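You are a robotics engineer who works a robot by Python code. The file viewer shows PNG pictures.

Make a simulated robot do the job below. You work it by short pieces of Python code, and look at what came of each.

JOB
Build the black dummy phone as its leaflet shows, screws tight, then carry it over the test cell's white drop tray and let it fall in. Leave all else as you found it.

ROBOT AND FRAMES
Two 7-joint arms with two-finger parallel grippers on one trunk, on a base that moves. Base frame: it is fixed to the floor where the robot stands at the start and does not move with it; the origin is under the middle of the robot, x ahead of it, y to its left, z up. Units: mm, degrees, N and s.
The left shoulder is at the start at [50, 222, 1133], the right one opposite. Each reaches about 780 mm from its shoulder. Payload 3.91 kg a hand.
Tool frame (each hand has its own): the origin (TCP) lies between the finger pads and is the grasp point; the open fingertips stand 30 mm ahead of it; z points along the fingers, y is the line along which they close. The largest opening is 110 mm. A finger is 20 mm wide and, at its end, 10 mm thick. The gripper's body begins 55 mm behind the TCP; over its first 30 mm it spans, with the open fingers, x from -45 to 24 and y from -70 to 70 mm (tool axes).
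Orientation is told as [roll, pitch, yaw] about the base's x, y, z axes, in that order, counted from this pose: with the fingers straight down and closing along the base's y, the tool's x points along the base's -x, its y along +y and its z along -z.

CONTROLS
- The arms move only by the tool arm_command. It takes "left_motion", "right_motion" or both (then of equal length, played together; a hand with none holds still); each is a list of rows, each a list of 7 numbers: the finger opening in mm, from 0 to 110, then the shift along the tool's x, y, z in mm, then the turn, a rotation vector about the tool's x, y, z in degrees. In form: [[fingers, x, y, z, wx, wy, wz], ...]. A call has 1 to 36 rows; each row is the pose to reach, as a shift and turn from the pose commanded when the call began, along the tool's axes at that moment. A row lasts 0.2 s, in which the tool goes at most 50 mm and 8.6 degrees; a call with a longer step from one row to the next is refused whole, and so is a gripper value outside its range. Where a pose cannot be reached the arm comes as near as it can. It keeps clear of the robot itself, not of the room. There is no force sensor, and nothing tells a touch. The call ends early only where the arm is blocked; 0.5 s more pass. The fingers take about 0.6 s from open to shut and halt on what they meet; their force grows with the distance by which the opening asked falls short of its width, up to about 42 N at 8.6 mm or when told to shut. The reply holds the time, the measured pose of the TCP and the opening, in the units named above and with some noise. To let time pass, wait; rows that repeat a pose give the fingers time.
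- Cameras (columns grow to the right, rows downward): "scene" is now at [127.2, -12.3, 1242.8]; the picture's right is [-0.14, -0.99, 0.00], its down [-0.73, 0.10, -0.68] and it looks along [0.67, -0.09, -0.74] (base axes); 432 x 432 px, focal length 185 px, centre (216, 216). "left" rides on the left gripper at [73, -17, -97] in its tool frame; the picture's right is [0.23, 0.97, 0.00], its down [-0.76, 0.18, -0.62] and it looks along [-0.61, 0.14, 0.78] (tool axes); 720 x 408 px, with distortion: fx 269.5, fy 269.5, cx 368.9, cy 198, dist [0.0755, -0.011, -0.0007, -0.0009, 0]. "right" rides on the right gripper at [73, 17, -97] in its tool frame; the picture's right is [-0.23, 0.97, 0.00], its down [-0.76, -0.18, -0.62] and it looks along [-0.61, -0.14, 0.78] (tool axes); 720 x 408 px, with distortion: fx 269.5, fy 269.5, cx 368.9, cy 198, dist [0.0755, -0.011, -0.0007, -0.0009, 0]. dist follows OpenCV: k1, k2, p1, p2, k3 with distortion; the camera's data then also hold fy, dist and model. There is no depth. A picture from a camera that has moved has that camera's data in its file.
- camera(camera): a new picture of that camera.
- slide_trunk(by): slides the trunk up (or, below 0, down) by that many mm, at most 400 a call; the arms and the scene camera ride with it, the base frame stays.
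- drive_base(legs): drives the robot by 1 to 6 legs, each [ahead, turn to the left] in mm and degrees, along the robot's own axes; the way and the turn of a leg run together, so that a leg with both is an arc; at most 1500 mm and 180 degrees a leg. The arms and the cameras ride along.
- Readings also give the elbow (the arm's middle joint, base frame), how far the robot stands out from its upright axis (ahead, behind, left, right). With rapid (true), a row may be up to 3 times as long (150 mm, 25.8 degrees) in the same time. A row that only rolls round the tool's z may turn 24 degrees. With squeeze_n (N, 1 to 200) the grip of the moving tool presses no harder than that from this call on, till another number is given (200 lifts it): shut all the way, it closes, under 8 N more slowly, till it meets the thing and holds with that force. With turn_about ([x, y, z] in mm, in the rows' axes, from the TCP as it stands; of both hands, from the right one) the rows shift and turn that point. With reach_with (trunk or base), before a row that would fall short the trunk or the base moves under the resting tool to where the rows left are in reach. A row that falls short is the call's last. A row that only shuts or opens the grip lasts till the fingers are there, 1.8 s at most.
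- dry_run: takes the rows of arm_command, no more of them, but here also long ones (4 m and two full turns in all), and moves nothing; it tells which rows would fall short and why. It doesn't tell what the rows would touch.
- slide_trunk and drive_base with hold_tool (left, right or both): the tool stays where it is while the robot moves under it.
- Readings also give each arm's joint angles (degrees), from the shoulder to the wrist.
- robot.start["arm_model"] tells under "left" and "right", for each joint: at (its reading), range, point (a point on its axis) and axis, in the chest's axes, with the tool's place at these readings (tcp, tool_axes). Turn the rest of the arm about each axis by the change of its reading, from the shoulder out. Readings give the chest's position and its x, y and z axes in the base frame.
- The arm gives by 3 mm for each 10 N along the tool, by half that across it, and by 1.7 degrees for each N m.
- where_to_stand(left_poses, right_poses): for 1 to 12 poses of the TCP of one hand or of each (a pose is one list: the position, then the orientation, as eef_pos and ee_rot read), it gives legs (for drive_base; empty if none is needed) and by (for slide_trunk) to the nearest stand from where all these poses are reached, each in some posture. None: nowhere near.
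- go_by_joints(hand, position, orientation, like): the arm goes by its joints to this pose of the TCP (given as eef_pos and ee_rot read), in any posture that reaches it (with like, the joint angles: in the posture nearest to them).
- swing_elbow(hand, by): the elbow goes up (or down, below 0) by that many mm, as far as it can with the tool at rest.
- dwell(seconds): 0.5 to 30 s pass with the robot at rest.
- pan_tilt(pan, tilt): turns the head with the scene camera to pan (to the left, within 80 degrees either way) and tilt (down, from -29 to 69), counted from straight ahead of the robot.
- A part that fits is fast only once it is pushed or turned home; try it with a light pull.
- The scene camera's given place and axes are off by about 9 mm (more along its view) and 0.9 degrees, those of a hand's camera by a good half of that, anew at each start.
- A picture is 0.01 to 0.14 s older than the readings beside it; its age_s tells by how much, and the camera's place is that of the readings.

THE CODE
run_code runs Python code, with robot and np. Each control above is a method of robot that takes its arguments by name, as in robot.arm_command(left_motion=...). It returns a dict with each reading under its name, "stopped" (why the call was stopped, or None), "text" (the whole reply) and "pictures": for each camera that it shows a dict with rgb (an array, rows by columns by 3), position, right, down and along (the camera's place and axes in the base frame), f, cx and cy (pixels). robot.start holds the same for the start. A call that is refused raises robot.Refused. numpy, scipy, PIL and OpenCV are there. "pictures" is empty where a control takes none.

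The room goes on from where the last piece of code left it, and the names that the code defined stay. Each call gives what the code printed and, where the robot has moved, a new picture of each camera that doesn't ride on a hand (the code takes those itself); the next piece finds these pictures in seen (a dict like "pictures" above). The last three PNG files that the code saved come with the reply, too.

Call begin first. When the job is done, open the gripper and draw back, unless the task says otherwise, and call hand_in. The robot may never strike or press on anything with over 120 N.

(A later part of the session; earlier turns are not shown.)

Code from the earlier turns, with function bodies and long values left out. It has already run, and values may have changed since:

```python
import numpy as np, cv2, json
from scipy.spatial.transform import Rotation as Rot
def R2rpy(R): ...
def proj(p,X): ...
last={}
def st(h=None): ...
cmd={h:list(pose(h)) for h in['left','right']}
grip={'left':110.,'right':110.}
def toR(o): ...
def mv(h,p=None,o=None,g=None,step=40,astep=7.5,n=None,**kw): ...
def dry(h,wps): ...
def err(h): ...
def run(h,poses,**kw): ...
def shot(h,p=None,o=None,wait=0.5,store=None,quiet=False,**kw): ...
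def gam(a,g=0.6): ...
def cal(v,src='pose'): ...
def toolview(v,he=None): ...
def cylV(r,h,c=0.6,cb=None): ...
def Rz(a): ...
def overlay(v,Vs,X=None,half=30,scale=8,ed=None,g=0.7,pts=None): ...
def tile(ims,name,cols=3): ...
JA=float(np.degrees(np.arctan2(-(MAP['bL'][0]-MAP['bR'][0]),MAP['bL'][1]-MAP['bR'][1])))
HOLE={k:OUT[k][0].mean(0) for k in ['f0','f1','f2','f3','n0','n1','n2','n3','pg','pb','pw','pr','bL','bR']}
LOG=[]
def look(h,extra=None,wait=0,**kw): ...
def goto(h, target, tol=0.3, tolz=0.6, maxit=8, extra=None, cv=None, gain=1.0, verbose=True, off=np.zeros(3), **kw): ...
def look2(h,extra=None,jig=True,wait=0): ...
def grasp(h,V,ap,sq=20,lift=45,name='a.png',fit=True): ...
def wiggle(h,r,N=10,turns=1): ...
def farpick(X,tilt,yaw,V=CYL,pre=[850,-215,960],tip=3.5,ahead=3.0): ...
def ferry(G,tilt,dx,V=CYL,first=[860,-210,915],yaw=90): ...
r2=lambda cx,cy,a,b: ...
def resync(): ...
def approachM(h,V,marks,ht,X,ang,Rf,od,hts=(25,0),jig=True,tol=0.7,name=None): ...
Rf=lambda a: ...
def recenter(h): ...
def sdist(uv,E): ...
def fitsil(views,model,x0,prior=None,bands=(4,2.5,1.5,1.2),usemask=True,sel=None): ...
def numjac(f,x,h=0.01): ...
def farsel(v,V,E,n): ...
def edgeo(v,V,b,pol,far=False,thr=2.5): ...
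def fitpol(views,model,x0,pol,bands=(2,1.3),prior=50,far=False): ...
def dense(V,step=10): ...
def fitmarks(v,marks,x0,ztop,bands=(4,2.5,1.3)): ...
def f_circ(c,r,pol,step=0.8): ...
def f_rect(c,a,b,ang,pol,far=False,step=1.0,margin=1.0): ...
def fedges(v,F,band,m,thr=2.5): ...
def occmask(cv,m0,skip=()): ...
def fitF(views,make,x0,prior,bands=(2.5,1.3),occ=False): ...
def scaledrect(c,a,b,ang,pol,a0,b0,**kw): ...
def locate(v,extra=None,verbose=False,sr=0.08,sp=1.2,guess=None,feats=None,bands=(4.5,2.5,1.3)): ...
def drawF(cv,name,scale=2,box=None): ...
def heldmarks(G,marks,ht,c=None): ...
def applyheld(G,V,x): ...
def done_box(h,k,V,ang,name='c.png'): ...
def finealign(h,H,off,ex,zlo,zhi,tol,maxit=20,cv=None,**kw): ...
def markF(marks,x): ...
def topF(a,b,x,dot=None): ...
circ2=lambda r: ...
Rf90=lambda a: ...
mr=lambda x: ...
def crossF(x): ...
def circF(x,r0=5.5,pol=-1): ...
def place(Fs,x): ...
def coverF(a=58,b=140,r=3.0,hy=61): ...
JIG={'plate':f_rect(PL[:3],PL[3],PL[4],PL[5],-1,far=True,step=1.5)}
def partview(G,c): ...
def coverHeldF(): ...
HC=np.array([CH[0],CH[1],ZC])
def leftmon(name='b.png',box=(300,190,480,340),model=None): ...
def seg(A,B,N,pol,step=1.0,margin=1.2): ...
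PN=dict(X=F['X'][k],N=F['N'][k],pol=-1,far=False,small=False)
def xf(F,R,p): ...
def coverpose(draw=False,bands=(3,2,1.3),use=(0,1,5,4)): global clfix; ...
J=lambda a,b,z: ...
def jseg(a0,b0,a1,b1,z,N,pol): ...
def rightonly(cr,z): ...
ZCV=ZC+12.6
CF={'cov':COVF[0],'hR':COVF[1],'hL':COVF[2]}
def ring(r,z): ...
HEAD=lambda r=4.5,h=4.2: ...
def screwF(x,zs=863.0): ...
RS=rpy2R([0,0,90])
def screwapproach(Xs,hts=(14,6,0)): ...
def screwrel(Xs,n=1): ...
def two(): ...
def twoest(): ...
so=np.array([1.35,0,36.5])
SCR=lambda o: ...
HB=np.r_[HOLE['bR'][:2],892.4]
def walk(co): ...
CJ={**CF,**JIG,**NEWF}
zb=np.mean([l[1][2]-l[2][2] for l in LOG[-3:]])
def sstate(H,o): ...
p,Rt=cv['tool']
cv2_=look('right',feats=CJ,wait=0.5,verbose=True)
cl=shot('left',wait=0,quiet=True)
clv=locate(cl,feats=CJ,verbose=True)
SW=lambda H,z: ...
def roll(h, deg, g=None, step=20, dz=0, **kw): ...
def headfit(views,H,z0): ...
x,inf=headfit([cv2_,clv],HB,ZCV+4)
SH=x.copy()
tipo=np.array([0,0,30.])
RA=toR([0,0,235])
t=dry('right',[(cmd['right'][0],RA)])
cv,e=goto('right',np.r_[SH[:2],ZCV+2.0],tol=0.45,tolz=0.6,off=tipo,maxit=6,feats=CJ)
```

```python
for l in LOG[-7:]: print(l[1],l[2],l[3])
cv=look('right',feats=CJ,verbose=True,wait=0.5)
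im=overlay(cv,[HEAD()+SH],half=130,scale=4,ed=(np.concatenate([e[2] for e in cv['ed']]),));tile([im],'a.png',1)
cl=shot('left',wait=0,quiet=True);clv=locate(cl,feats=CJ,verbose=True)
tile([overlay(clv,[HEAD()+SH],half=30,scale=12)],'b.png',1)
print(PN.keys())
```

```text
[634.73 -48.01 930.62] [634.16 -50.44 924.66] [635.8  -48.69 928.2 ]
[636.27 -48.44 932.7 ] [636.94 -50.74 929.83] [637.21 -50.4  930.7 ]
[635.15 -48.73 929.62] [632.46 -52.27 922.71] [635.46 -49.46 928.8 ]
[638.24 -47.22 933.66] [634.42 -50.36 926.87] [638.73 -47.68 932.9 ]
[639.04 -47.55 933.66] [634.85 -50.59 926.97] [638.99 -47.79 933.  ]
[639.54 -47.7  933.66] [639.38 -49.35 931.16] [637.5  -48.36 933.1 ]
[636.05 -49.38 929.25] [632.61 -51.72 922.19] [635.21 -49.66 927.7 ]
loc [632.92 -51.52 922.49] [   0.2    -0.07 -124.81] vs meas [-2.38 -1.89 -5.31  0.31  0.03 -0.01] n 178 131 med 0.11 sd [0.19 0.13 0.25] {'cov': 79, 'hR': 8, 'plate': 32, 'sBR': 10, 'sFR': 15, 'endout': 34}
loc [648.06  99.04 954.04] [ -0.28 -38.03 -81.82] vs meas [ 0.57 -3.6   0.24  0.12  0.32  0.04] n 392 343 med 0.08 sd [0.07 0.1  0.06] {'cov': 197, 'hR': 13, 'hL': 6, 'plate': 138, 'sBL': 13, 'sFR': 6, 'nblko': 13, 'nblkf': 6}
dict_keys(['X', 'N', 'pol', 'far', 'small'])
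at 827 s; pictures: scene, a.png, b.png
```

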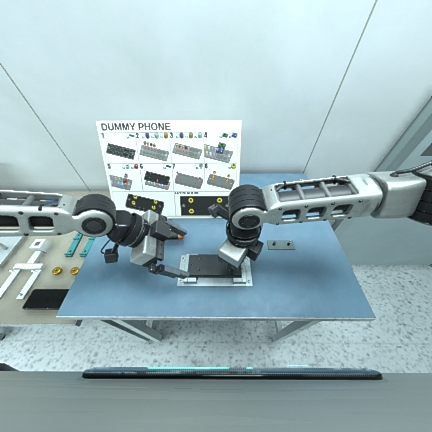

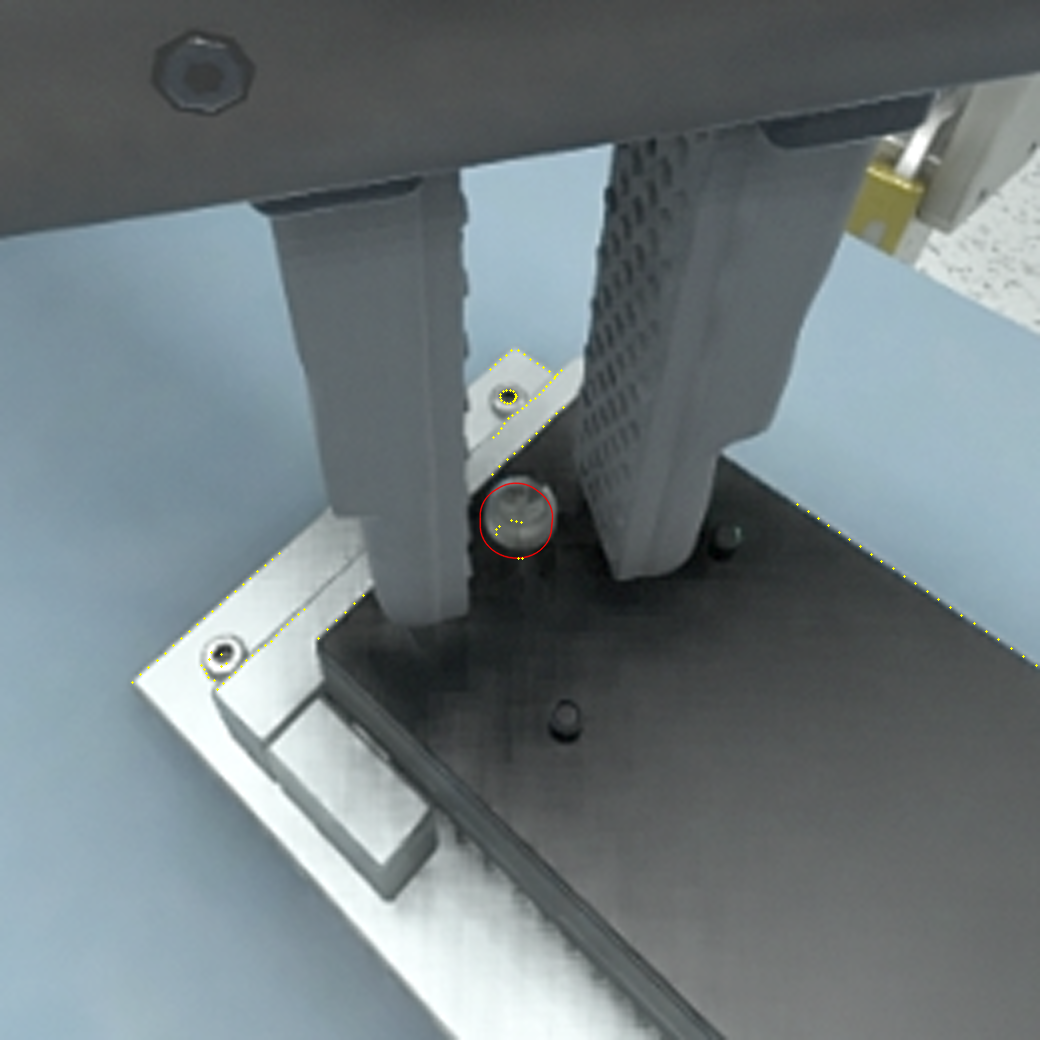

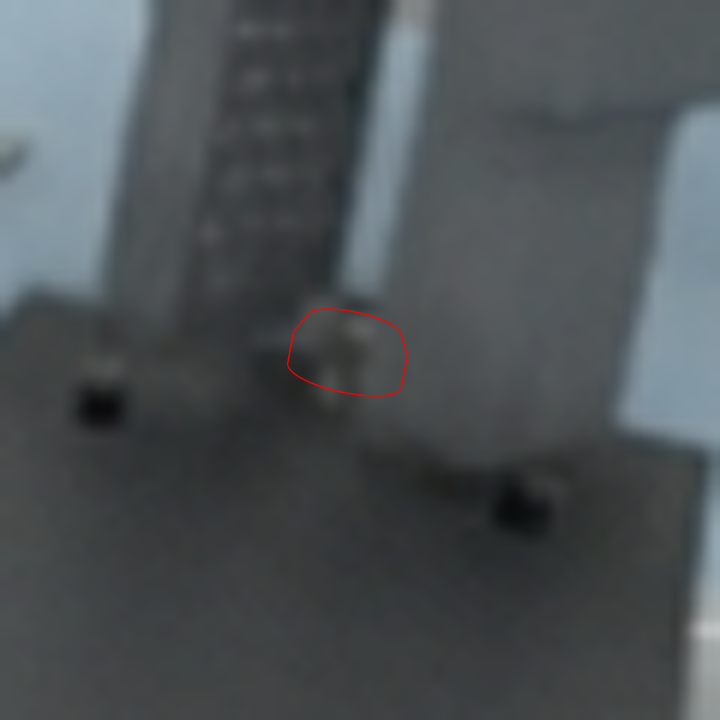

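```python
def headrel(H,h='right'):
    cv=look2(h,jig=False)
    x,inf=fitsil([cv],lambda x:HEAD()+[x[0],x[1],H[2]],H[:2],prior=[3,3],bands=(5,3,2,1.3),usemask=False)
    p,Rt=cv['tool'];t=p+Rt@tipo;cv['inf']=inf;cv['hx']=np.r_[x,H[2]]
    return np.r_[x-t[:2],t[2]-ZCV],cv
def centre(H,zt,tol=0.5,maxit=6,h='right'):
    zs=[]
    for it in range(maxit+1):
        r,cv=headrel(H,h);zs.append(r[2]-cmd[h][0][2]);ez=zt-(np.mean(zs[-3:])+cmd[h][0][2]);print('  head off',r,'inl',cv['inf']['inl'],cv['inf']['n'],'ez %.1f'%ez)
        if np.abs(r[:2]).max()<tol and abs(r[2]-zt)<0.7 or it==maxit: break
        mv(h,cmd[h][0]+np.r_[np.clip(r[:2]*0.75,-2,2),np.clip(ez,-2,2)])
    return r,cv
r,cv=centre(SH,2.2)
tile([overlay(cv,[HEAD()+cv['hx']],half=30,scale=12,ed=cv['inf']['ed'][0])],'b.png',1)
```

```text
head off [-0.99 -1.42  3.04] inl 50 56 ez -0.8
  head off [ 0.21 -0.13  2.5 ] inl 46 56 ez -0.1
at 828 s; pictures: scene, b.png
```

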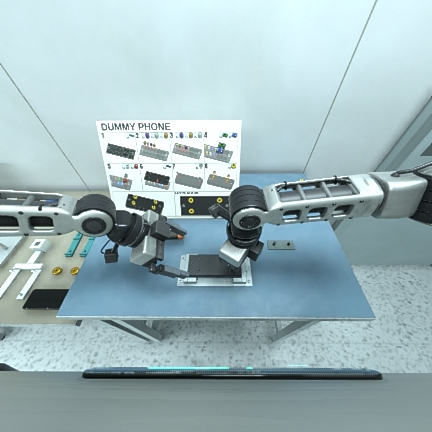

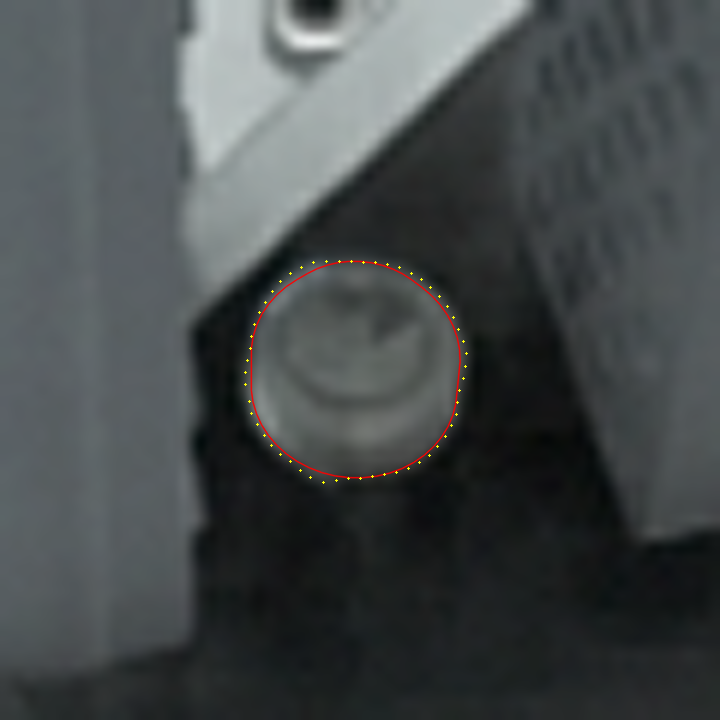

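```python
def sidehead(H,name=None):
    cl=shot('left',wait=0,quiet=True);clv=locate(cl,feats=CFL,guess=LP)
    x,inf=fitsil([clv],lambda x:HEAD()+[x[0],H[1],x[1]],[H[0],H[2]],prior=[0.8,2],bands=(2.5,1.5,1.2),usemask=False)
    return x,inf,clv
CFL={**{k:CF[k] for k in ('cov',)},**JIG};LP=None
mv('right',cmd['right'][0],g=0,n=5,squeeze_n=15);print(last['right_opening'])
pS=cmd['right'][0].copy()
mv('right',pS+[0,0,-0.8])
ims=[]
for k in range(3):
    ok=roll('right',103);c=shot('right',wait=0);print(last['right_opening']);ims.append(overlay(toolview(c),[],X=np.array([0,0,26.]),half=40,scale=6))
mv('right',pS,g=18,n=3)
r,cv=headrel(SH);print(r)
cl=shot('left',wait=0,quiet=True);clv=locate(cl,feats=CFL)
ims+= [overlay(cv,[HEAD()+cv['hx']],half=20,scale=12),overlay(clv,[HEAD()+SH],half=20,scale=12)]
tile(ims,'a.png',3)
```

```text
7.6
True err [ 0.48 -0.18  0.18] [-0.21  0.08 -0.  ] [62.5, 25.8, -86.2, 113.8, 64.1, -92.4, -45.6]
7.6
True err [ 0.55 -0.37 -0.02] [ 0.02 -0.45 -0.2 ] [51.2, 24.2, -74.3, 114.4, 56.4, -101.7, 52.5]
7.6
True err [ 1.14 -0.79 -0.12] [-0.41 -0.01 -0.2 ] [47.3, 23.0, -70.4, 113.9, 53.7, -104.9, 153.1]
7.6
[ 0.06 -0.13  2.14]
at 836 s; pictures: scene, a.png
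```

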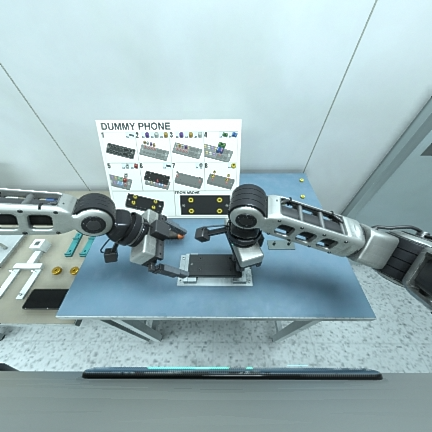

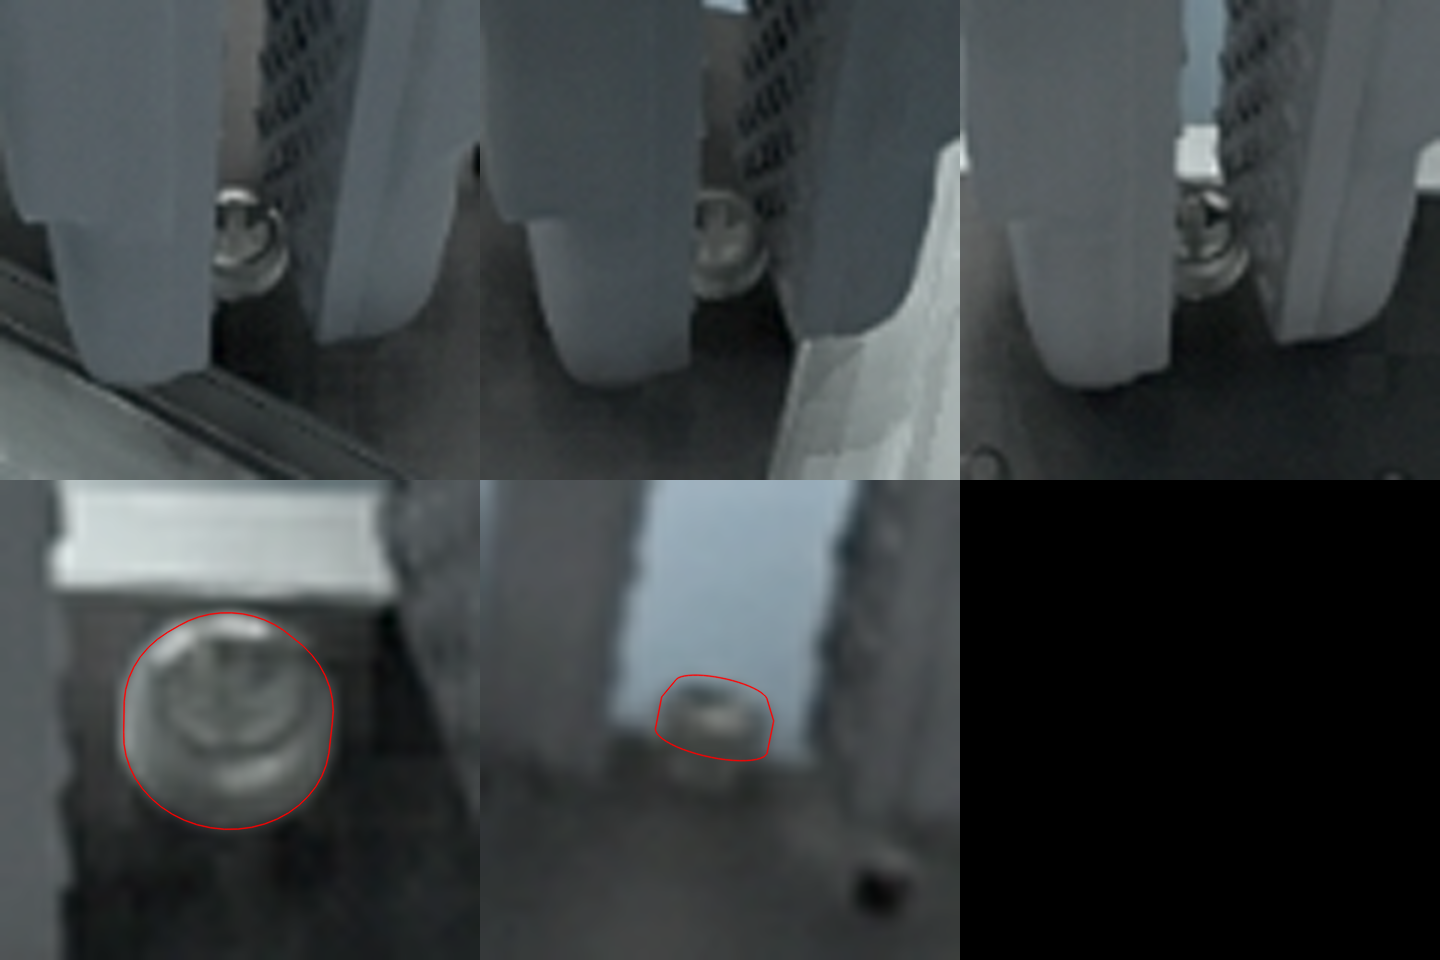

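```python
def sideh(H,z0):
    cl=shot('left',wait=0,quiet=True);clv=locate(cl,feats=CFL,guess=LPG)
    return clv
def siderect(clv,H,w=10,res=0.06):
    d=clv['position']-np.r_[H[:2],ZCV];d[2]=0;d/=np.linalg.norm(d);u=np.cross([0,0,1],d)
    U,Z=np.meshgrid(np.arange(-w,w,res),np.arange(13,-4,-res))
    X=np.r_[H[:2],ZCV]+U[...,None]*u+Z[...,None]*np.array([0,0,1.]);q=proj(clv,X.reshape(-1,3)).reshape(U.shape+(2,)).astype(np.float32)
    im=gam(cv2.remap(clv['rgb'],q[...,0],q[...,1],cv2.INTER_CUBIC),0.7).copy()
    for zz in range(0,13,2): 
        y=int((13-zz)/res);cv2.line(im,(0,y),(60,y),(255,0,0),1);cv2.line(im,(im.shape[1]-60,y),(im.shape[1],y),(255,0,0),1);cv2.putText(im,str(zz),(2,y-2),0,0.4,(255,255,0))
    return im
LPG=np.array([648.1,103,954.1])
SI=[siderect(locate(cl,feats=CFL,guess=LPG),HB)]
def stroke(H,zt,sq=15,deg=309,push=0.8):
    roll('right',-deg)
    r,cv=centre(H,zt,tol=0.6,maxit=3)
    pS=cmd['right'][0].copy()
    mv('right',pS,g=0,n=5,squeeze_n=sq);o=last['right_opening']
    mv('right',pS+[0,0,-push]);ok=roll('right',deg);print('stroke',ok,o,last['right_opening'],err('right'))
    mv('right',pS,g=18,n=3)
    clv=sideh(H,0);SI.append(siderect(clv,H));return clv
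for k in range(2):
    SH[2]-=0.6
    clv=stroke(SH,2.0)
tile(SI,'a.png',3)
```

```text
head off [-0.85  0.04  2.5 ] inl 52 56 ez -0.5
  head off [0.45 0.25 2.06] inl 50 56 ez -0.0
stroke True 7.5 7.5 (array([ 0.39, -2.52, -0.22]), array([-0.41, -0.01, -0.  ]))
  head off [-0.17  0.14  0.91] inl 52 56 ez 1.1
  head off [-0.19  0.12  2.27] inl 53 56 ez -0.1
stroke True 7.9 7.9 (array([ 0.22, -0.71, -0.91]), array([-0.32,  0.01, -0.4 ]))
at 860 s; pictures: scene, a.png
```

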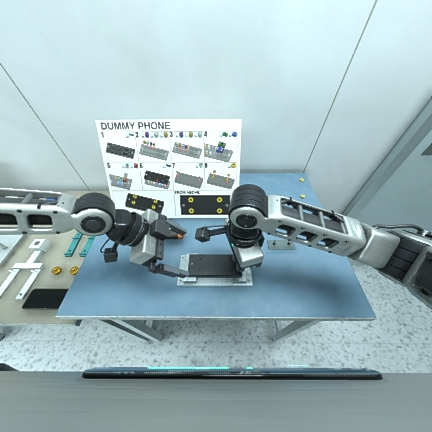

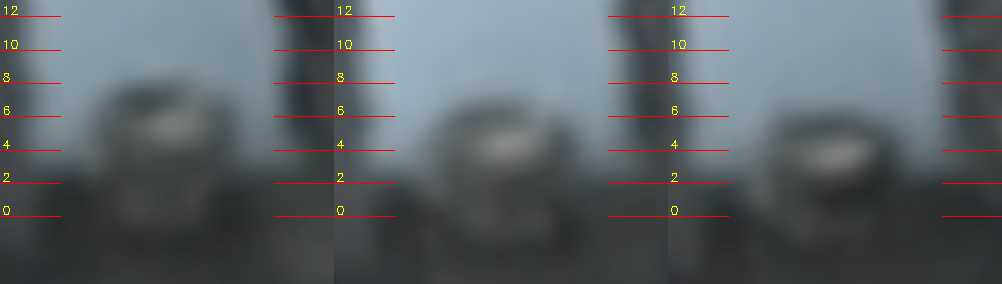

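```python
SH[2]=ZCV+1.1
clv=stroke(SH,1.6,push=0.6);c=shot('right',wait=0,quiet=True);A1=overlay(toolview(c),[],X=np.array([0,0,28.]),half=16,scale=12)
SH[2]=ZCV+0.4
clv=stroke(SH,1.5,push=0.5);c=shot('right',wait=0,quiet=True);A2=overlay(toolview(c),[],X=np.array([0,0,28.]),half=16,scale=12)
tile(SI[-4:],'a.png',4);tile([A1,A2],'b.png',2)
```

```text
head off [-0.77  0.03  2.74] inl 47 55 ez -1.1
  head off [-0.24  0.28  1.12] inl 52 56 ez 0.2
stroke True 7.9 7.7 (array([ 0.52, -1.69, -1.07]), array([-0.29, -0.08, -0.2 ]))
  head off [ 0.32 -0.1   1.51] inl 47 56 ez -0.0
stroke True 8.1 8.1 (array([ 1.12, -1.57, -2.97]), array([-0.14, -0.25, -0.2 ]))
at 883 s; pictures: scene, a.png, b.png
```

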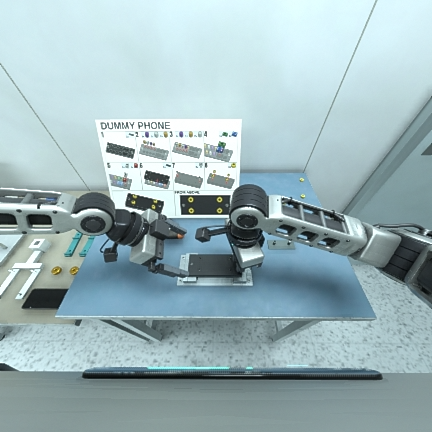

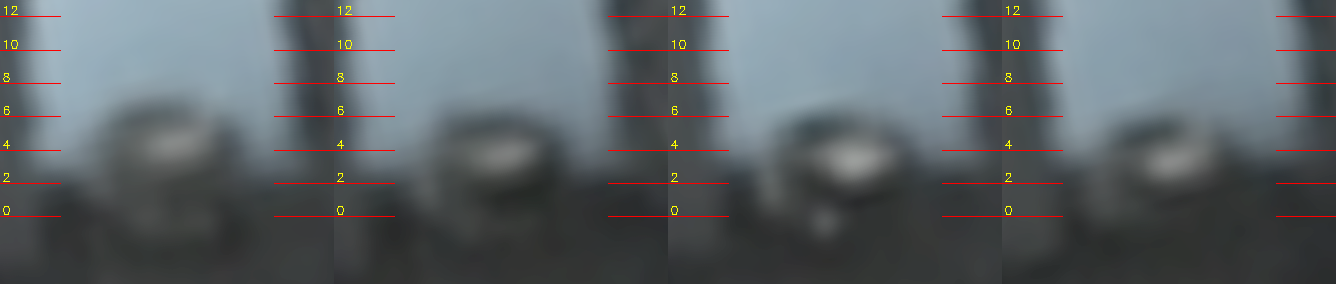

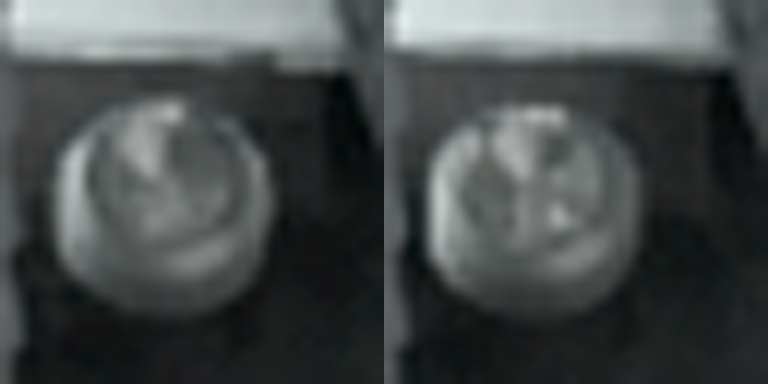

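```python
mv('right',cmd['right'][0]+[0,0,35],g=22,step=12)
t=dry('left',[([650,225,955],[0,-38,-82])]);print(t);assert 'every row' in t
mv('left',[650,225,955],[0,-38,-82])
S2=np.array([714.6,-212.0,879.3])
t=dry('right',[([675,-130,960],[0,0,10]),([714.6,-212,935],RS),([714.6,-212,908],RS)]);print(t);assert 'every row' in t
mv('right',[675,-130,960],[0,0,10]);mv('right',[714.6,-212,930],RS)
r,cv=centre(S2,900-ZCV,tol=1,maxit=1);S2[:2]=cv['hx'][:2];print(S2)
ims=[overlay(cv,[HEAD()+cv['hx']],half=30,scale=10,ed=cv['inf']['ed'][0])]
mv('right',cmd['right'][0]+[0,0,887-900],step=8)
r,cv=centre(S2,887-ZCV,tol=1,maxit=1);S2[:2]=cv['hx'][:2];print(S2)
ims+=[overlay(cv,[HEAD()+cv['hx']],half=30,scale=10,ed=cv['inf']['ed'][0])]
tile(ims,'a.png',2);st('right')
```

```text
every row is in reach
every row is in reach
  head off [-2.08 -0.32  2.58] inl 51 52 ez 2.7
  head off [ 0.1  -0.07  5.68] inl 49 51 ez 0.1
[ 713.23 -212.67  879.3 ]
  head off [-0.23 -1.3  -8.48] inl 54 55 ez 0.7
  head off [ 0.05  0.79 -6.94] inl 53 54 ez -0.4
[ 713.42 -213.07  879.3 ]
right W [ 713.29 -213.49  917.9 ] rpy [-0.1  0.2 90. ] open 22.1 q [67.8, 50.3, -87.4, 106.7, 71.9, -80.5, -32.7] elb [ 543.64 -440.87 1164.7 ]
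t 892.6 stopped None
at 893 s; pictures: scene, a.png
```

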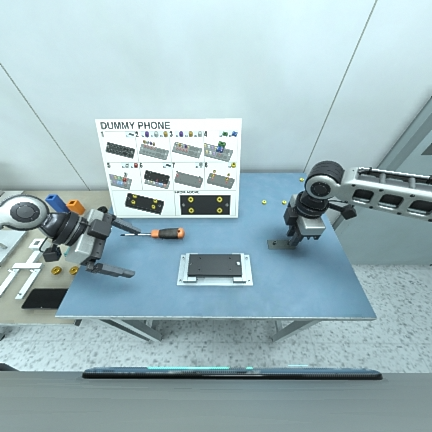

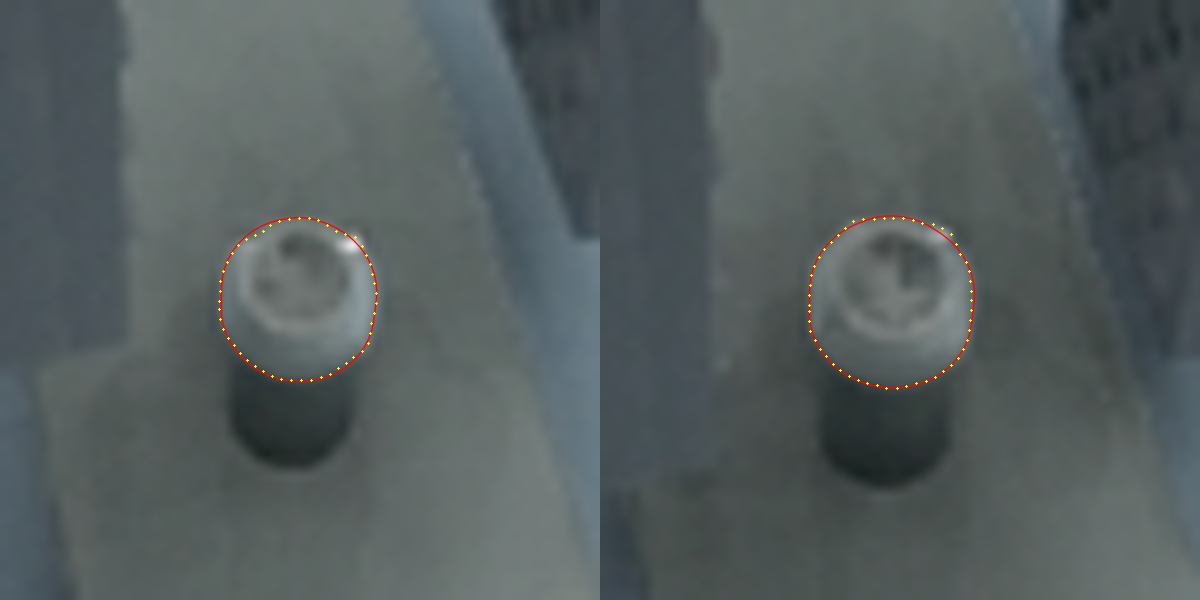

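```python
mv('right',cmd['right'][0]+[0,0,877.8-887.8],step=6)
r,cv=centre(S2,877.8-ZCV,tol=0.5,maxit=5)
mv('right',cmd['right'][0],g=13,n=2,squeeze_n=15);mv('right',cmd['right'][0],g=0,n=6,squeeze_n=15);print(last['right_opening'])
mv('right',cmd['right'][0]+[0,0,15],step=3);c3=shot('right',wait=0);print(last['right_opening'])
tile([overlay(toolview(c3),SCR(np.array([0,0,38.3])),half=40,scale=9)],'b.png',1)
assert last['right_opening']>7
mv('right',cmd['right'][0]+[0,0,45],step=15)
def sidetool(a,b):
    p,R=b['pose'];v=cal(a);d=v['position']-p;d[2]=0;d/=np.linalg.norm(d);u=np.cross([0,0,1],d)
    U,Z=np.meshgrid(np.arange(-16,16,0.07),np.arange(15,45,0.07))
    X=p+U[...,None]*u+Z[...,None]*R[:,2];q=proj(v,X.reshape(-1,3)).reshape(U.shape+(2,)).astype(np.float32)
    im=gam(cv2.remap(v['rgb'],q[...,0],q[...,1],cv2.INTER_CUBIC),0.7).copy()
    for uu in range(-15,16,5): cv2.line(im,(int((uu+16)/.07),0),(int((uu+16)/.07),500),(255,0,0),1)
    for zz in range(15,45,5): cv2.line(im,(0,int((zz-15)/.07)),(500,int((zz-15)/.07)),(255,0,0),1)
    print('u in tool',R.T@u);return im
PM=np.array([690,105,965.]);camL=cal(shot('left',wait=0,quiet=True))['position'];d=camL-PM;yw=np.degrees(np.arctan2(d[1],d[0]))-90;print(camL,yw)
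t=dry('right',[(PM,[0,0,yw+90]),(PM,[0,0,yw+180])]);print(t);assert 'every row' in t
ims=[]
for y in (yw+90,yw+180):
    mv('right',PM,[0,0,y]);a=shot('left',wait=0.5,quiet=True);b=shot('right',wait=0,quiet=True);ims.append(sidetool(a,b))
ims.append(cv2.resize(overlay(toolview(b),SCR(np.array([0,0,38.3])),half=20,scale=12),ims[0].shape[1::-1]))
tile(ims,'a.png',3)
```

```text
head off [ -0.56   1.47 -17.42] inl 49 53 ez 0.5
  head off [ -0.43   1.11 -15.94] inl 46 51 ez -0.5
  head off [ -0.47  -0.31 -16.  ] inl 49 52 ez -0.3
  head off [  0.58  -0.49 -16.98] inl 53 57 ez -0.3
  head off [  0.6   -0.36 -16.98] inl 49 56 ez -0.0
  head off [  0.54   0.61 -17.22] inl 53 53 ez 0.2
8.1
True err [ 1.53 -0.05 -2.7 ] [-0.2 -0.2  0. ] [68.0, 50.3, -86.8, 107.1, 72.3, -81.2, -32.6]
8.0
[617.9  329.71 979.57] 17.789472363849924
every row is in reach
u in tool [0.01 1.   0.  ]
u in tool [-1. -0. -0.]
at 907 s; pictures: scene, b.png, a.png
```

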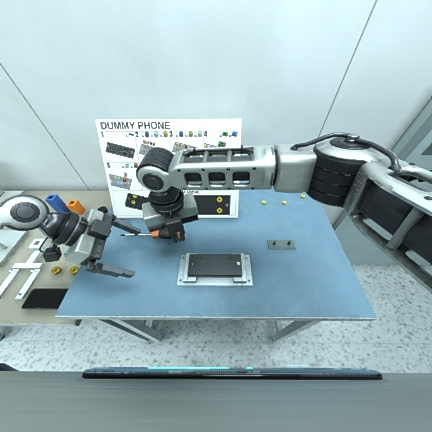

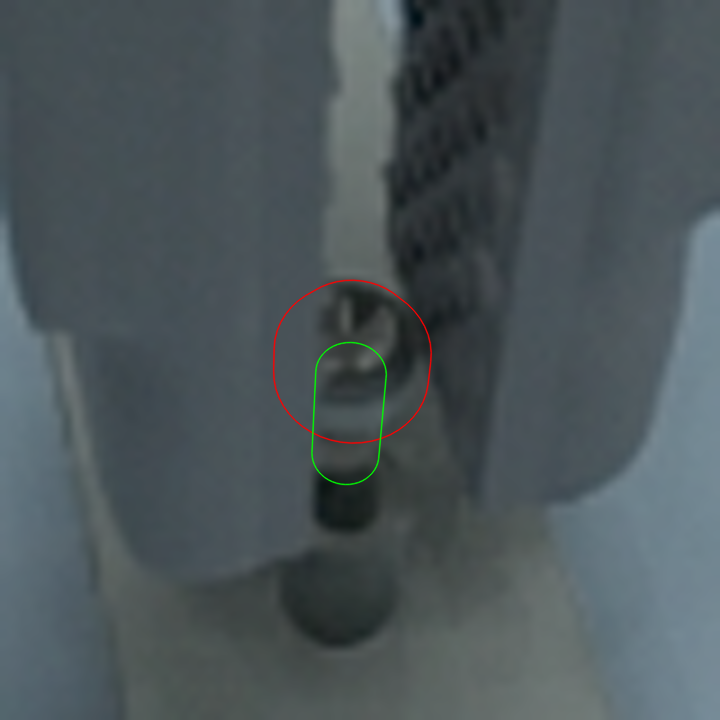

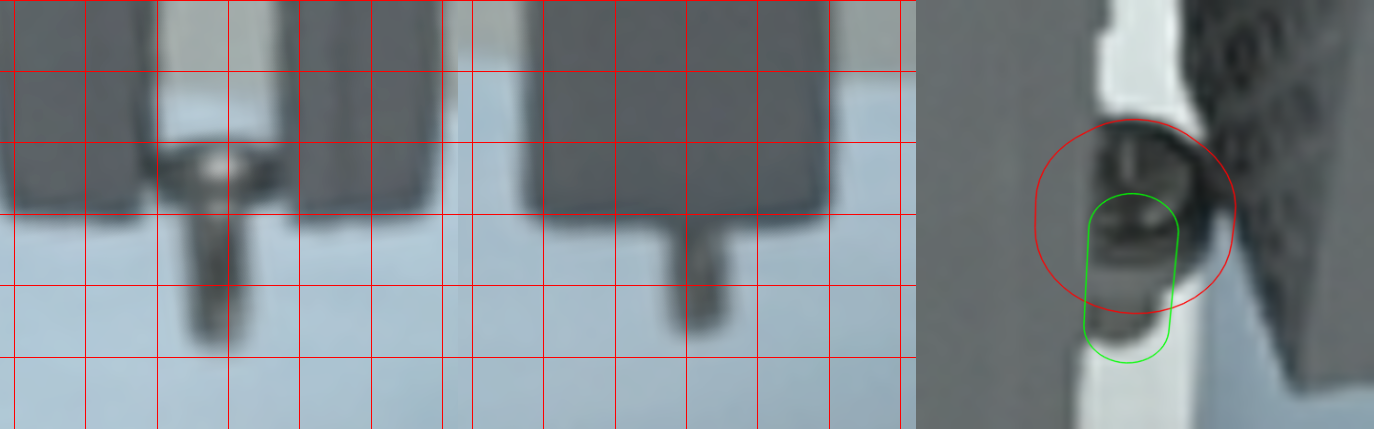

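```python
so=np.array([-1.4,0,39.8]);HL=np.r_[HOLE['bL'][:2],892.4]
RA=toR([0,0,90])
t=dry('right',[(HL+[0,0,30]-RA@so,RA),(HL-RA@so,RA)]);print(t);assert 'every row' in t
mv('right',HL+[0,0,30]-RA@so,RA);mv('right',HL+[0,0,14]-RA@so,RA)
CJ={**CF,**JIG}
cv=look('right',SCR(so),feats=CJ,verbose=True,wait=0.5)
p,Rt=cv['tool'];print('tip',p+Rt@so-HL)
cv_c=look('right',SCR(so),feats=CF,verbose=True)
im=overlay(cv,[V@Rt.T+p for V in SCR(so)]+[ring(3,0)+[HL[0],HL[1],ZCV]],half=100,scale=5,ed=(np.concatenate([e[2] for e in cv['ed']]),));tile([im],'a.png',1)
```

```text
every row is in reach
loc [640.8   68.12 943.65] [ 1.69  0.55 90.19] vs meas [ 1.98 -1.13  0.55 -0.26  1.79 -0.02] n 230 219 med 0.10 sd [0.06 0.25 0.1 ] {'cov': 99, 'plate': 118, 'sFL': 13}
tip [ 2.7  -2.29 11.46]
loc [639.18  68.57 943.44] [-0.1   0.29 90.16] vs meas [ 0.35 -0.68  0.34  0.01 -0.   -0.04] n 98 97 med 0.08 sd [0.08 0.17 0.11] {'cov': 98}
at 911 s; pictures: scene, a.png
```

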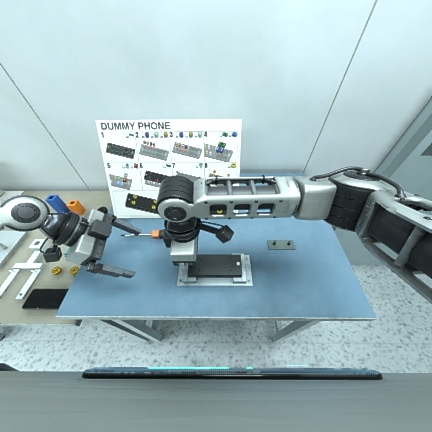

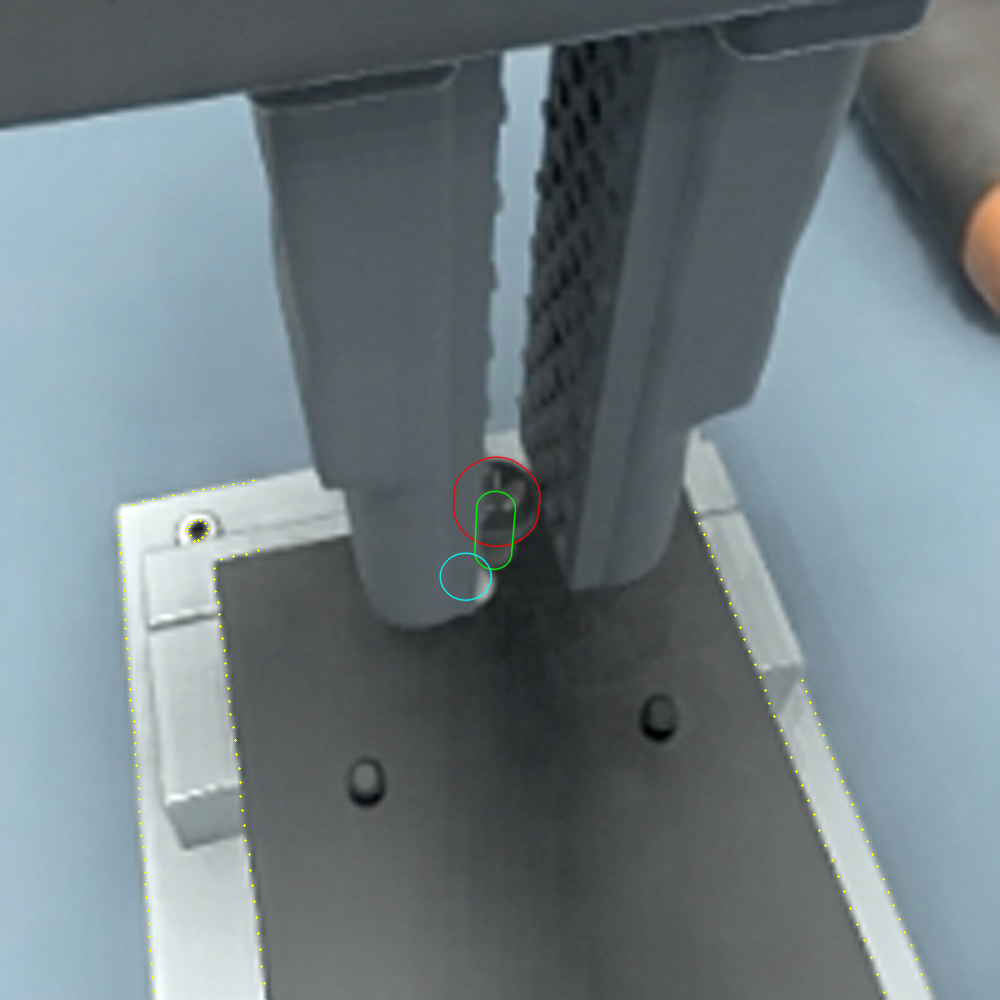

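```python
mv('right',cmd['right'][0]+[-2,14,8])
cv=look('right',SCR(so),feats=CF,verbose=True,wait=0.5)
Rj_=Rz(JA) if Rz(0).shape==(3,3) else None
PEG={k:np.r_[HC[:2],ZCV]+Rj_@np.array([a,b,0.]) for k,(a,b) in dict(LF=(16,40),LN=(-16,40),RF=(16,-40),RN=(-16,-40)).items()}
def pegF(X):
    a=f_circ([X[0],X[1],ZCV],2.0,1,0.5);a['near']=True;return a
pf={}
for k in ('LF','LN'):
    x,inf=fitsil([cv],lambda x:cylV(2.0,4,0)+[x[0],x[1],ZCV],PEG[k][:2],prior=[2,2],bands=(3,2,1.3));print(k,PEG[k],x,inf['inl'],inf['n'])
    x2,inf2=fitF([cv],lambda x:[pegF(x)],x,[2,2]);print('   base',x2,inf2['inl'],inf2['n']);pf[k]=pegF(x2)
x,inf=fitF([cv],lambda x:[f_circ([x[0],x[1],ZCV],3,0,0.5)],HL[:2],[2,2]);print('hole',HL,x,inf['inl'],inf['n'])
im=overlay(cv,[ring(3,0)+[HL[0],HL[1],ZCV]]+[cylV(2.0,4,0)+PEG[k] for k in('LF','LN')],half=75,scale=7,ed=(np.concatenate([e[2] for e in cv['ed']]),));tile([im],'a.png',1)
```

```text
loc [638.16  82.26 951.11] [-0.09  0.3  90.14] vs meas [ 0.19 -0.47 -0.39 -0.    0.01 -0.06] n 118 118 med 0.07 sd [0.09 0.11 0.12] {'cov': 118}
LF [652.77  50.23 894.75] [652.89  50.24] 21 30
   base [653.11  50.41] 12 12
LN [620.77  50.57 894.75] [620.77  50.56] 30 30
   base [620.81  50.72] 11 11
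hole [636.93  71.42 892.4 ] [637.08  71.56] 13 25
at 912 s; pictures: scene, a.png
```

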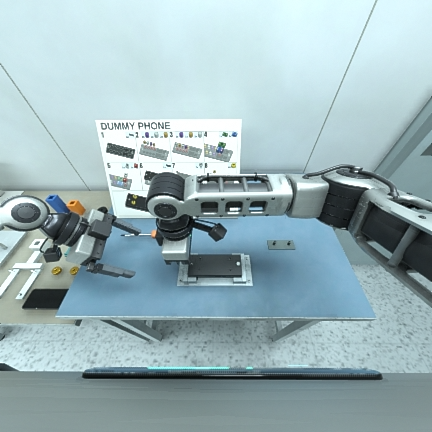

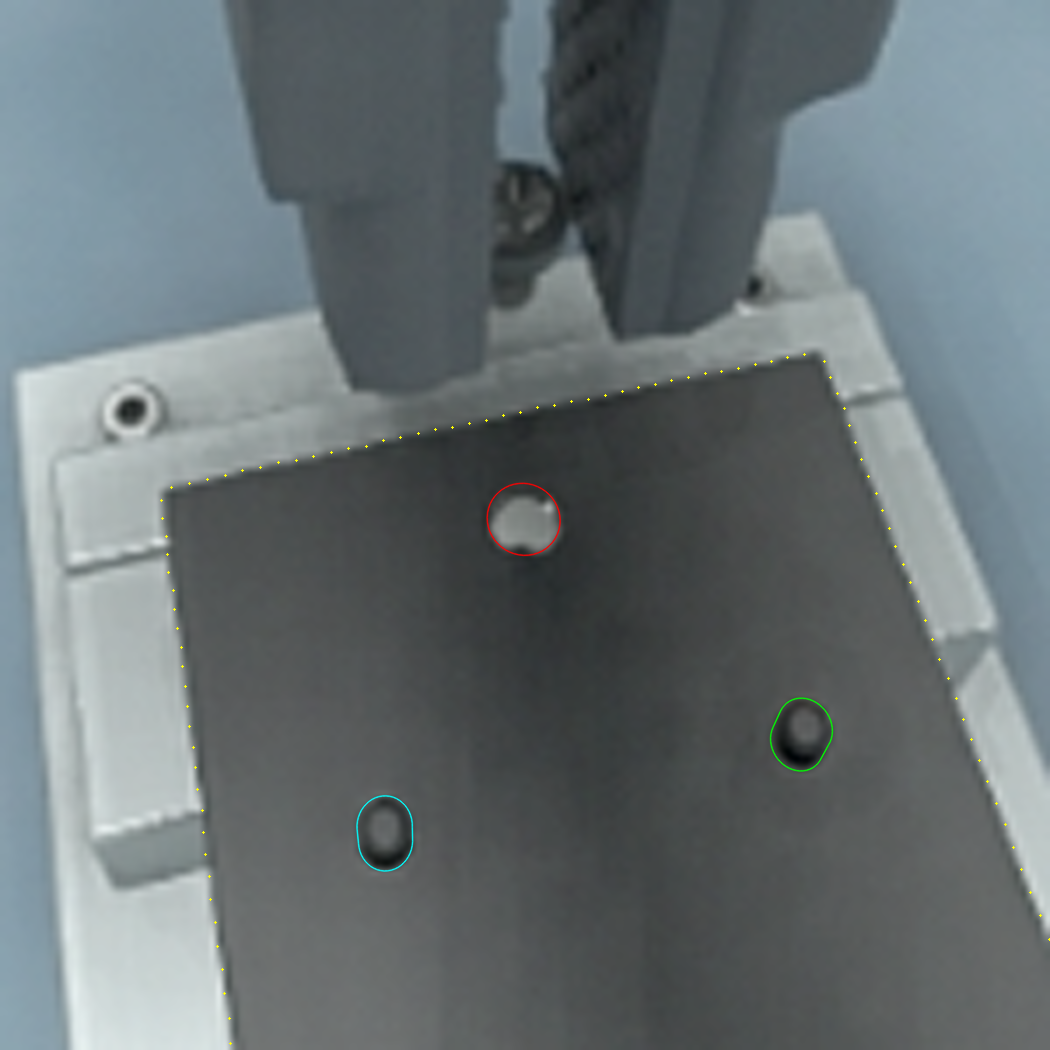

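```python
CP={'cov':CF['cov']}
for k in PEG:
    F_=pegF(PEG[k]);F_['top']=True;F_['small']=False;CP['p'+k]=F_
CJ=CP
mv('right',cmd['right'][0]+(HL+[0,0,9]-(cv['tool'][0]+cv['tool'][1]@so)))
cv,e=goto('right',HL+[0,0,4.3],tol=0.5,tolz=0.9,extra=SCR(so),off=so,maxit=5,feats=CJ)
zb=np.mean([l[1][2]-l[2][2] for l in LOG[-3:]]);print('zb',zb)
for k in range(12):
    lat=np.clip(e[:2]*0.6,-0.8,0.8)
    mv('right',cmd['right'][0]+[lat[0],lat[1],-1.1]);cv,b,over=sstate(HL,so);e=-b
    if over>1.3 or b[2]<-4.0: break
cl=shot('left',wait=0,quiet=True);clv=locate(cl,feats={'cov':CF['cov']},verbose=True);p,Rt=cv['tool']
tile([overlay(cv,[V@Rt.T+p for V in SCR(so)][:1],half=30,scale=11),overlay(clv,[],X=HL+[0,0,8],half=30,scale=11)],'a.png',2)
```

```text
it 0 e [ 0.29  0.27 -4.74] inl 114 121
  it 1 e [ 0.5  -1.06  0.06] inl 111 119
  it 2 e [ 0.63 -0.76  0.2 ] inl 110 119
  it 3 e [-0.82  0.93 -0.76] inl 113 121
  it 4 e [0.24 0.94 0.29] inl 113 120
  it 5 e [ 0.49 -0.04  0.66] inl 112 119
zb 2.7541754829109473
  tip [-0.06  0.28  3.11] over 0.1 inl 108 open 8.0 yaw 90
  tip [-0.14  0.16  2.44] over 0.6 inl 109 open 8.0 yaw 90
  tip [-0.17  0.14  1.24] over 0.5 inl 109 open 8.0 yaw 90
  tip [-0.13  0.21  0.52] over 0.9 inl 107 open 8.0 yaw 90
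  tip [-0.02 -0.01 -0.69] over 0.8 inl 108 open 8.0 yaw 90
  tip [ 0.09 -0.18 -1.74] over 0.8 inl 109 open 8.1 yaw 90
  tip [-0.   -0.2  -1.94] over 1.7 inl 111 open 8.0 yaw 90
loc [650.56 233.69 955.12] [  0.09 -38.15 -82.33] vs meas [ 0.64  5.96 -0.48  0.05  0.02 -0.24] n 191 179 med 0.09 sd [0.21 1.23 0.39] {'cov': 191}
at 919 s; pictures: scene, a.png
```

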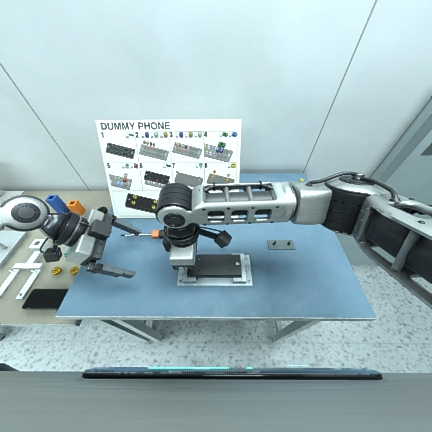

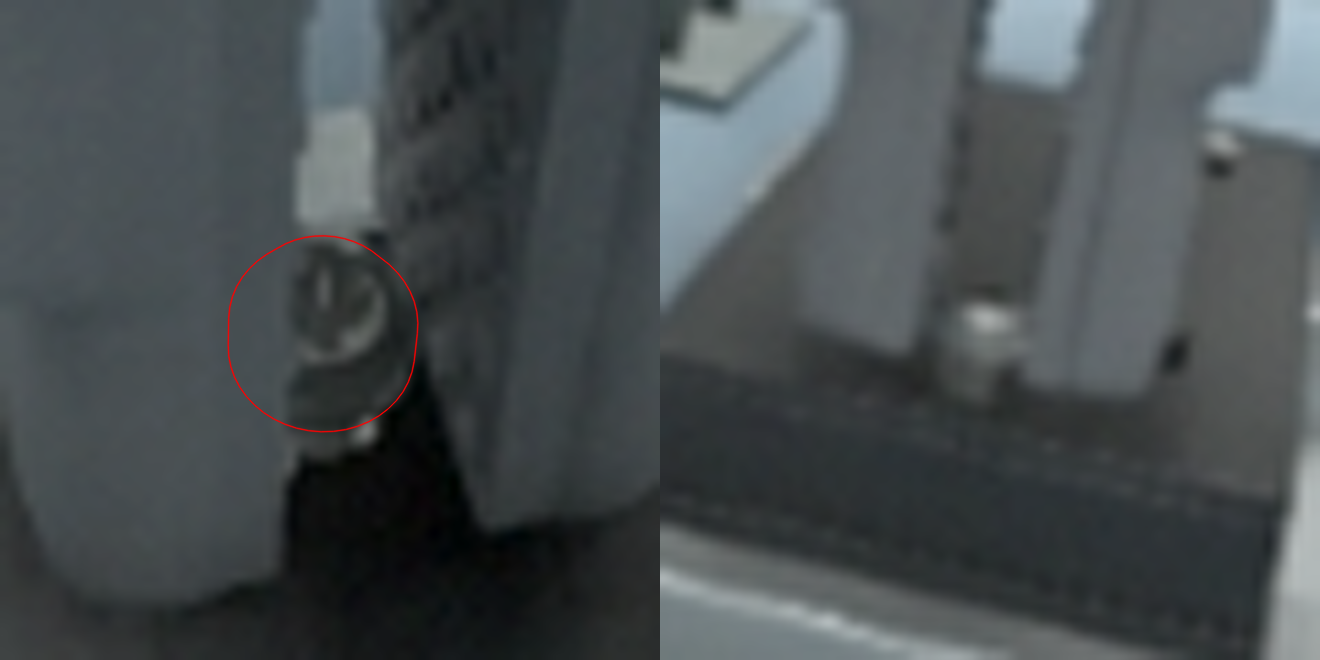

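```python
for k in range(3):
    mv('right',cmd['right'][0]+[0,0,-0.9]);cv,b,over=sstate(HL,so)
    if over>2.2 or b[2]<-4.0: break
mv('right',cmd['right'][0]+[0,0,max(0,over-1.2)],g=13,n=2);mv('right',cmd['right'][0],g=20,n=2)
cv=look('right',feats=CP,wait=0.5,verbose=True)
LPG=None;CFL={**{'cov':CF['cov']},**JIG}
cl=shot('left',wait=0,quiet=True);clv=locate(cl,feats=CFL,verbose=True);LPG=clv['tool'][0]
x,inf=fitsil([cv],lambda x:HEAD()+[HL[0]+x[0],HL[1],x[1]],[0,ZCV+4],prior=[0.6,2],bands=(3,2,1.3),usemask=False);print(x[0],x[1]-ZCV,inf['inl'],inf['n'])
SH=np.r_[HL[:2],x[1]];SI=[siderect(clv,HL)]
tile([overlay(cv,[HEAD()+SH],half=25,scale=10),cv2.resize(SI[0],(500,500))],'a.png',2)
```

```text
tip [ 0.14 -0.5  -3.25] over 1.3 inl 109 open 8.0 yaw 90
  tip [ 0.15 -0.53 -3.26] over 2.2 inl 110 open 8.1 yaw 90
  tip [ 0.18 -0.56 -3.18] over 3.2 inl 111 open 8.0 yaw 90
loc [636.73  69.67 927.83] [-0.12  0.19 90.19] vs meas [ 0.51 -0.51  0.63  0.01 -0.02 -0.01] n 113 104 med 0.06 sd [0.06 0.08 0.09] {'cov': 89, 'pLF': 12, 'pLN': 12}
loc [650.55 239.47 954.12] [ -1.62 -38.33 -80.86] vs meas [ 0.7  11.55 -1.48 -0.33  1.31  0.18] n 340 253 med 0.19 sd [0.22 0.46 0.24] {'cov': 154, 'plate': 171, 'sBL': 7, 'sFL': 8}
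0.21491029748995977 3.308553170829555 47 56
at 922 s; pictures: scene, a.png
```

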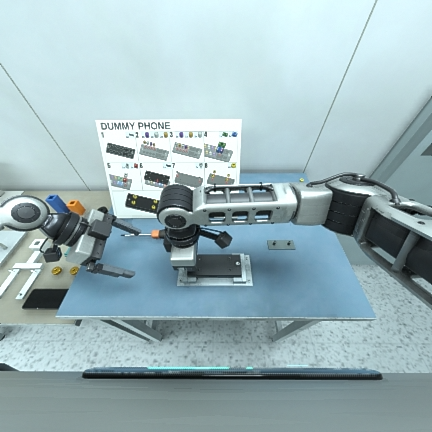

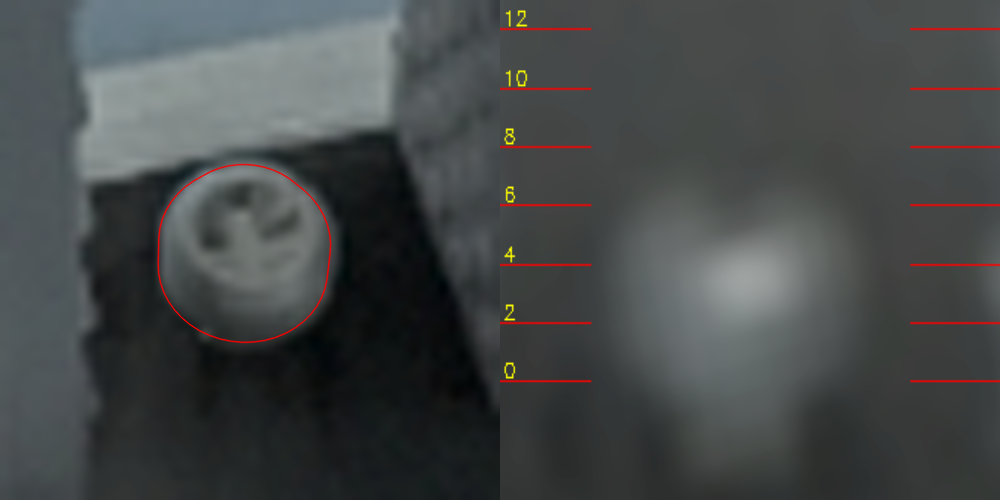

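```python
def yawnow(h='right'):
    return R2rpy(cmd[h][1])[2]
def hmeas(H,z0):
    cv=look('right',feats=CP,wait=0)
    x,inf=fitsil([cv],lambda x:HEAD()+[H[0]+x[0],H[1],x[1]],[0,z0],prior=[0.6,2],bands=(3,2,1.3),usemask=False)
    print('head gap %.2f'%(x[1]-ZCV),'dx %.2f'%x[0],inf['inl'],inf['n'],'loc',cv['inl'],cv['nf'],'tips %.1f'%(cv['tool'][0][2]-30-ZCV))
    HI.append(overlay(cv,[],X=np.r_[H[:2],x[1]+2],half=16,scale=10));return x[1]
def stroke2(H,zt,back,sq=15,deg=309,push=0.8):
    roll('right',-back,g=18)
    r,cv=centre(H,zt,tol=0.6,maxit=3)
    pS=cmd['right'][0].copy()
    mv('right',pS,g=0,n=5,squeeze_n=sq);o=last['right_opening']
    mv('right',pS+[0,0,-push]);ok=roll('right',deg);print('stroke',ok,o,last['right_opening'],err('right')[0],last['right_joint angles']);assert ok
    mv('right',pS+[0,0,0.5],g=18,n=3)
    roll('right',-(deg-back));H[2]=hmeas(H,H[2]-0.5)
HI=[];print(last['right_joint angles'])
t=dry('right',[(cmd['right'][0],[0,0,160]),(cmd['right'][0],[0,0,235])]);print(t);assert 'every row' in t
for k in range(3): stroke2(SH,2.0,145,deg=305)
tile(HI,'a.png',3)
```

```text
[67.0, 2.3, -90.8, 95.0, 66.7, -90.5, 2.3]
every row is in reach
  head off [ 1.5  -0.02  2.54] inl 48 53 ez -0.5
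  head off [ 0.45 -0.32  2.91] inl 51 53 ez -0.5
  head off [-0.12 -0.01  2.29] inl 48 54 ez -0.1
stroke True 8.0 8.0 [ 0.77 -1.25 -1.99] [49.2, -0.3, -73.2, 94.6, 48.8, -106.1, 152.7]
head gap 2.68 dx 0.23 49 56 loc 91 112 tips 2.3
  head off [ 0.19 -0.84  2.25] inl 49 53 ez -0.2
  head off [-0.67  0.04  2.2 ] inl 51 55 ez -0.1
  head off [-0.31 -0.29  2.1 ] inl 51 54 ez -0.0
stroke True 8.2 8.2 [-0.3  -0.55 -2.44] [49.2, -0.1, -73.2, 94.8, 48.9, -106.1, 152.5]
head gap 2.11 dx 0.22 55 55 loc 96 112 tips 3.2
  head off [-0.56  0.67  2.89] inl 47 51 ez -0.9
  head off [-0.65 -0.35  2.43] inl 47 54 ez -0.2
  head off [ 0.44 -0.38  2.26] inl 49 52 ez -0.1
stroke True 7.7 7.7 [ 1.78 -0.77 -2.84] [50.0, 0.2, -74.2, 95.1, 49.5, -105.4, 153.3]
head gap 1.52 dx 0.19 53 55 loc 106 115 tips 3.0
at 960 s; pictures: scene, a.png
```

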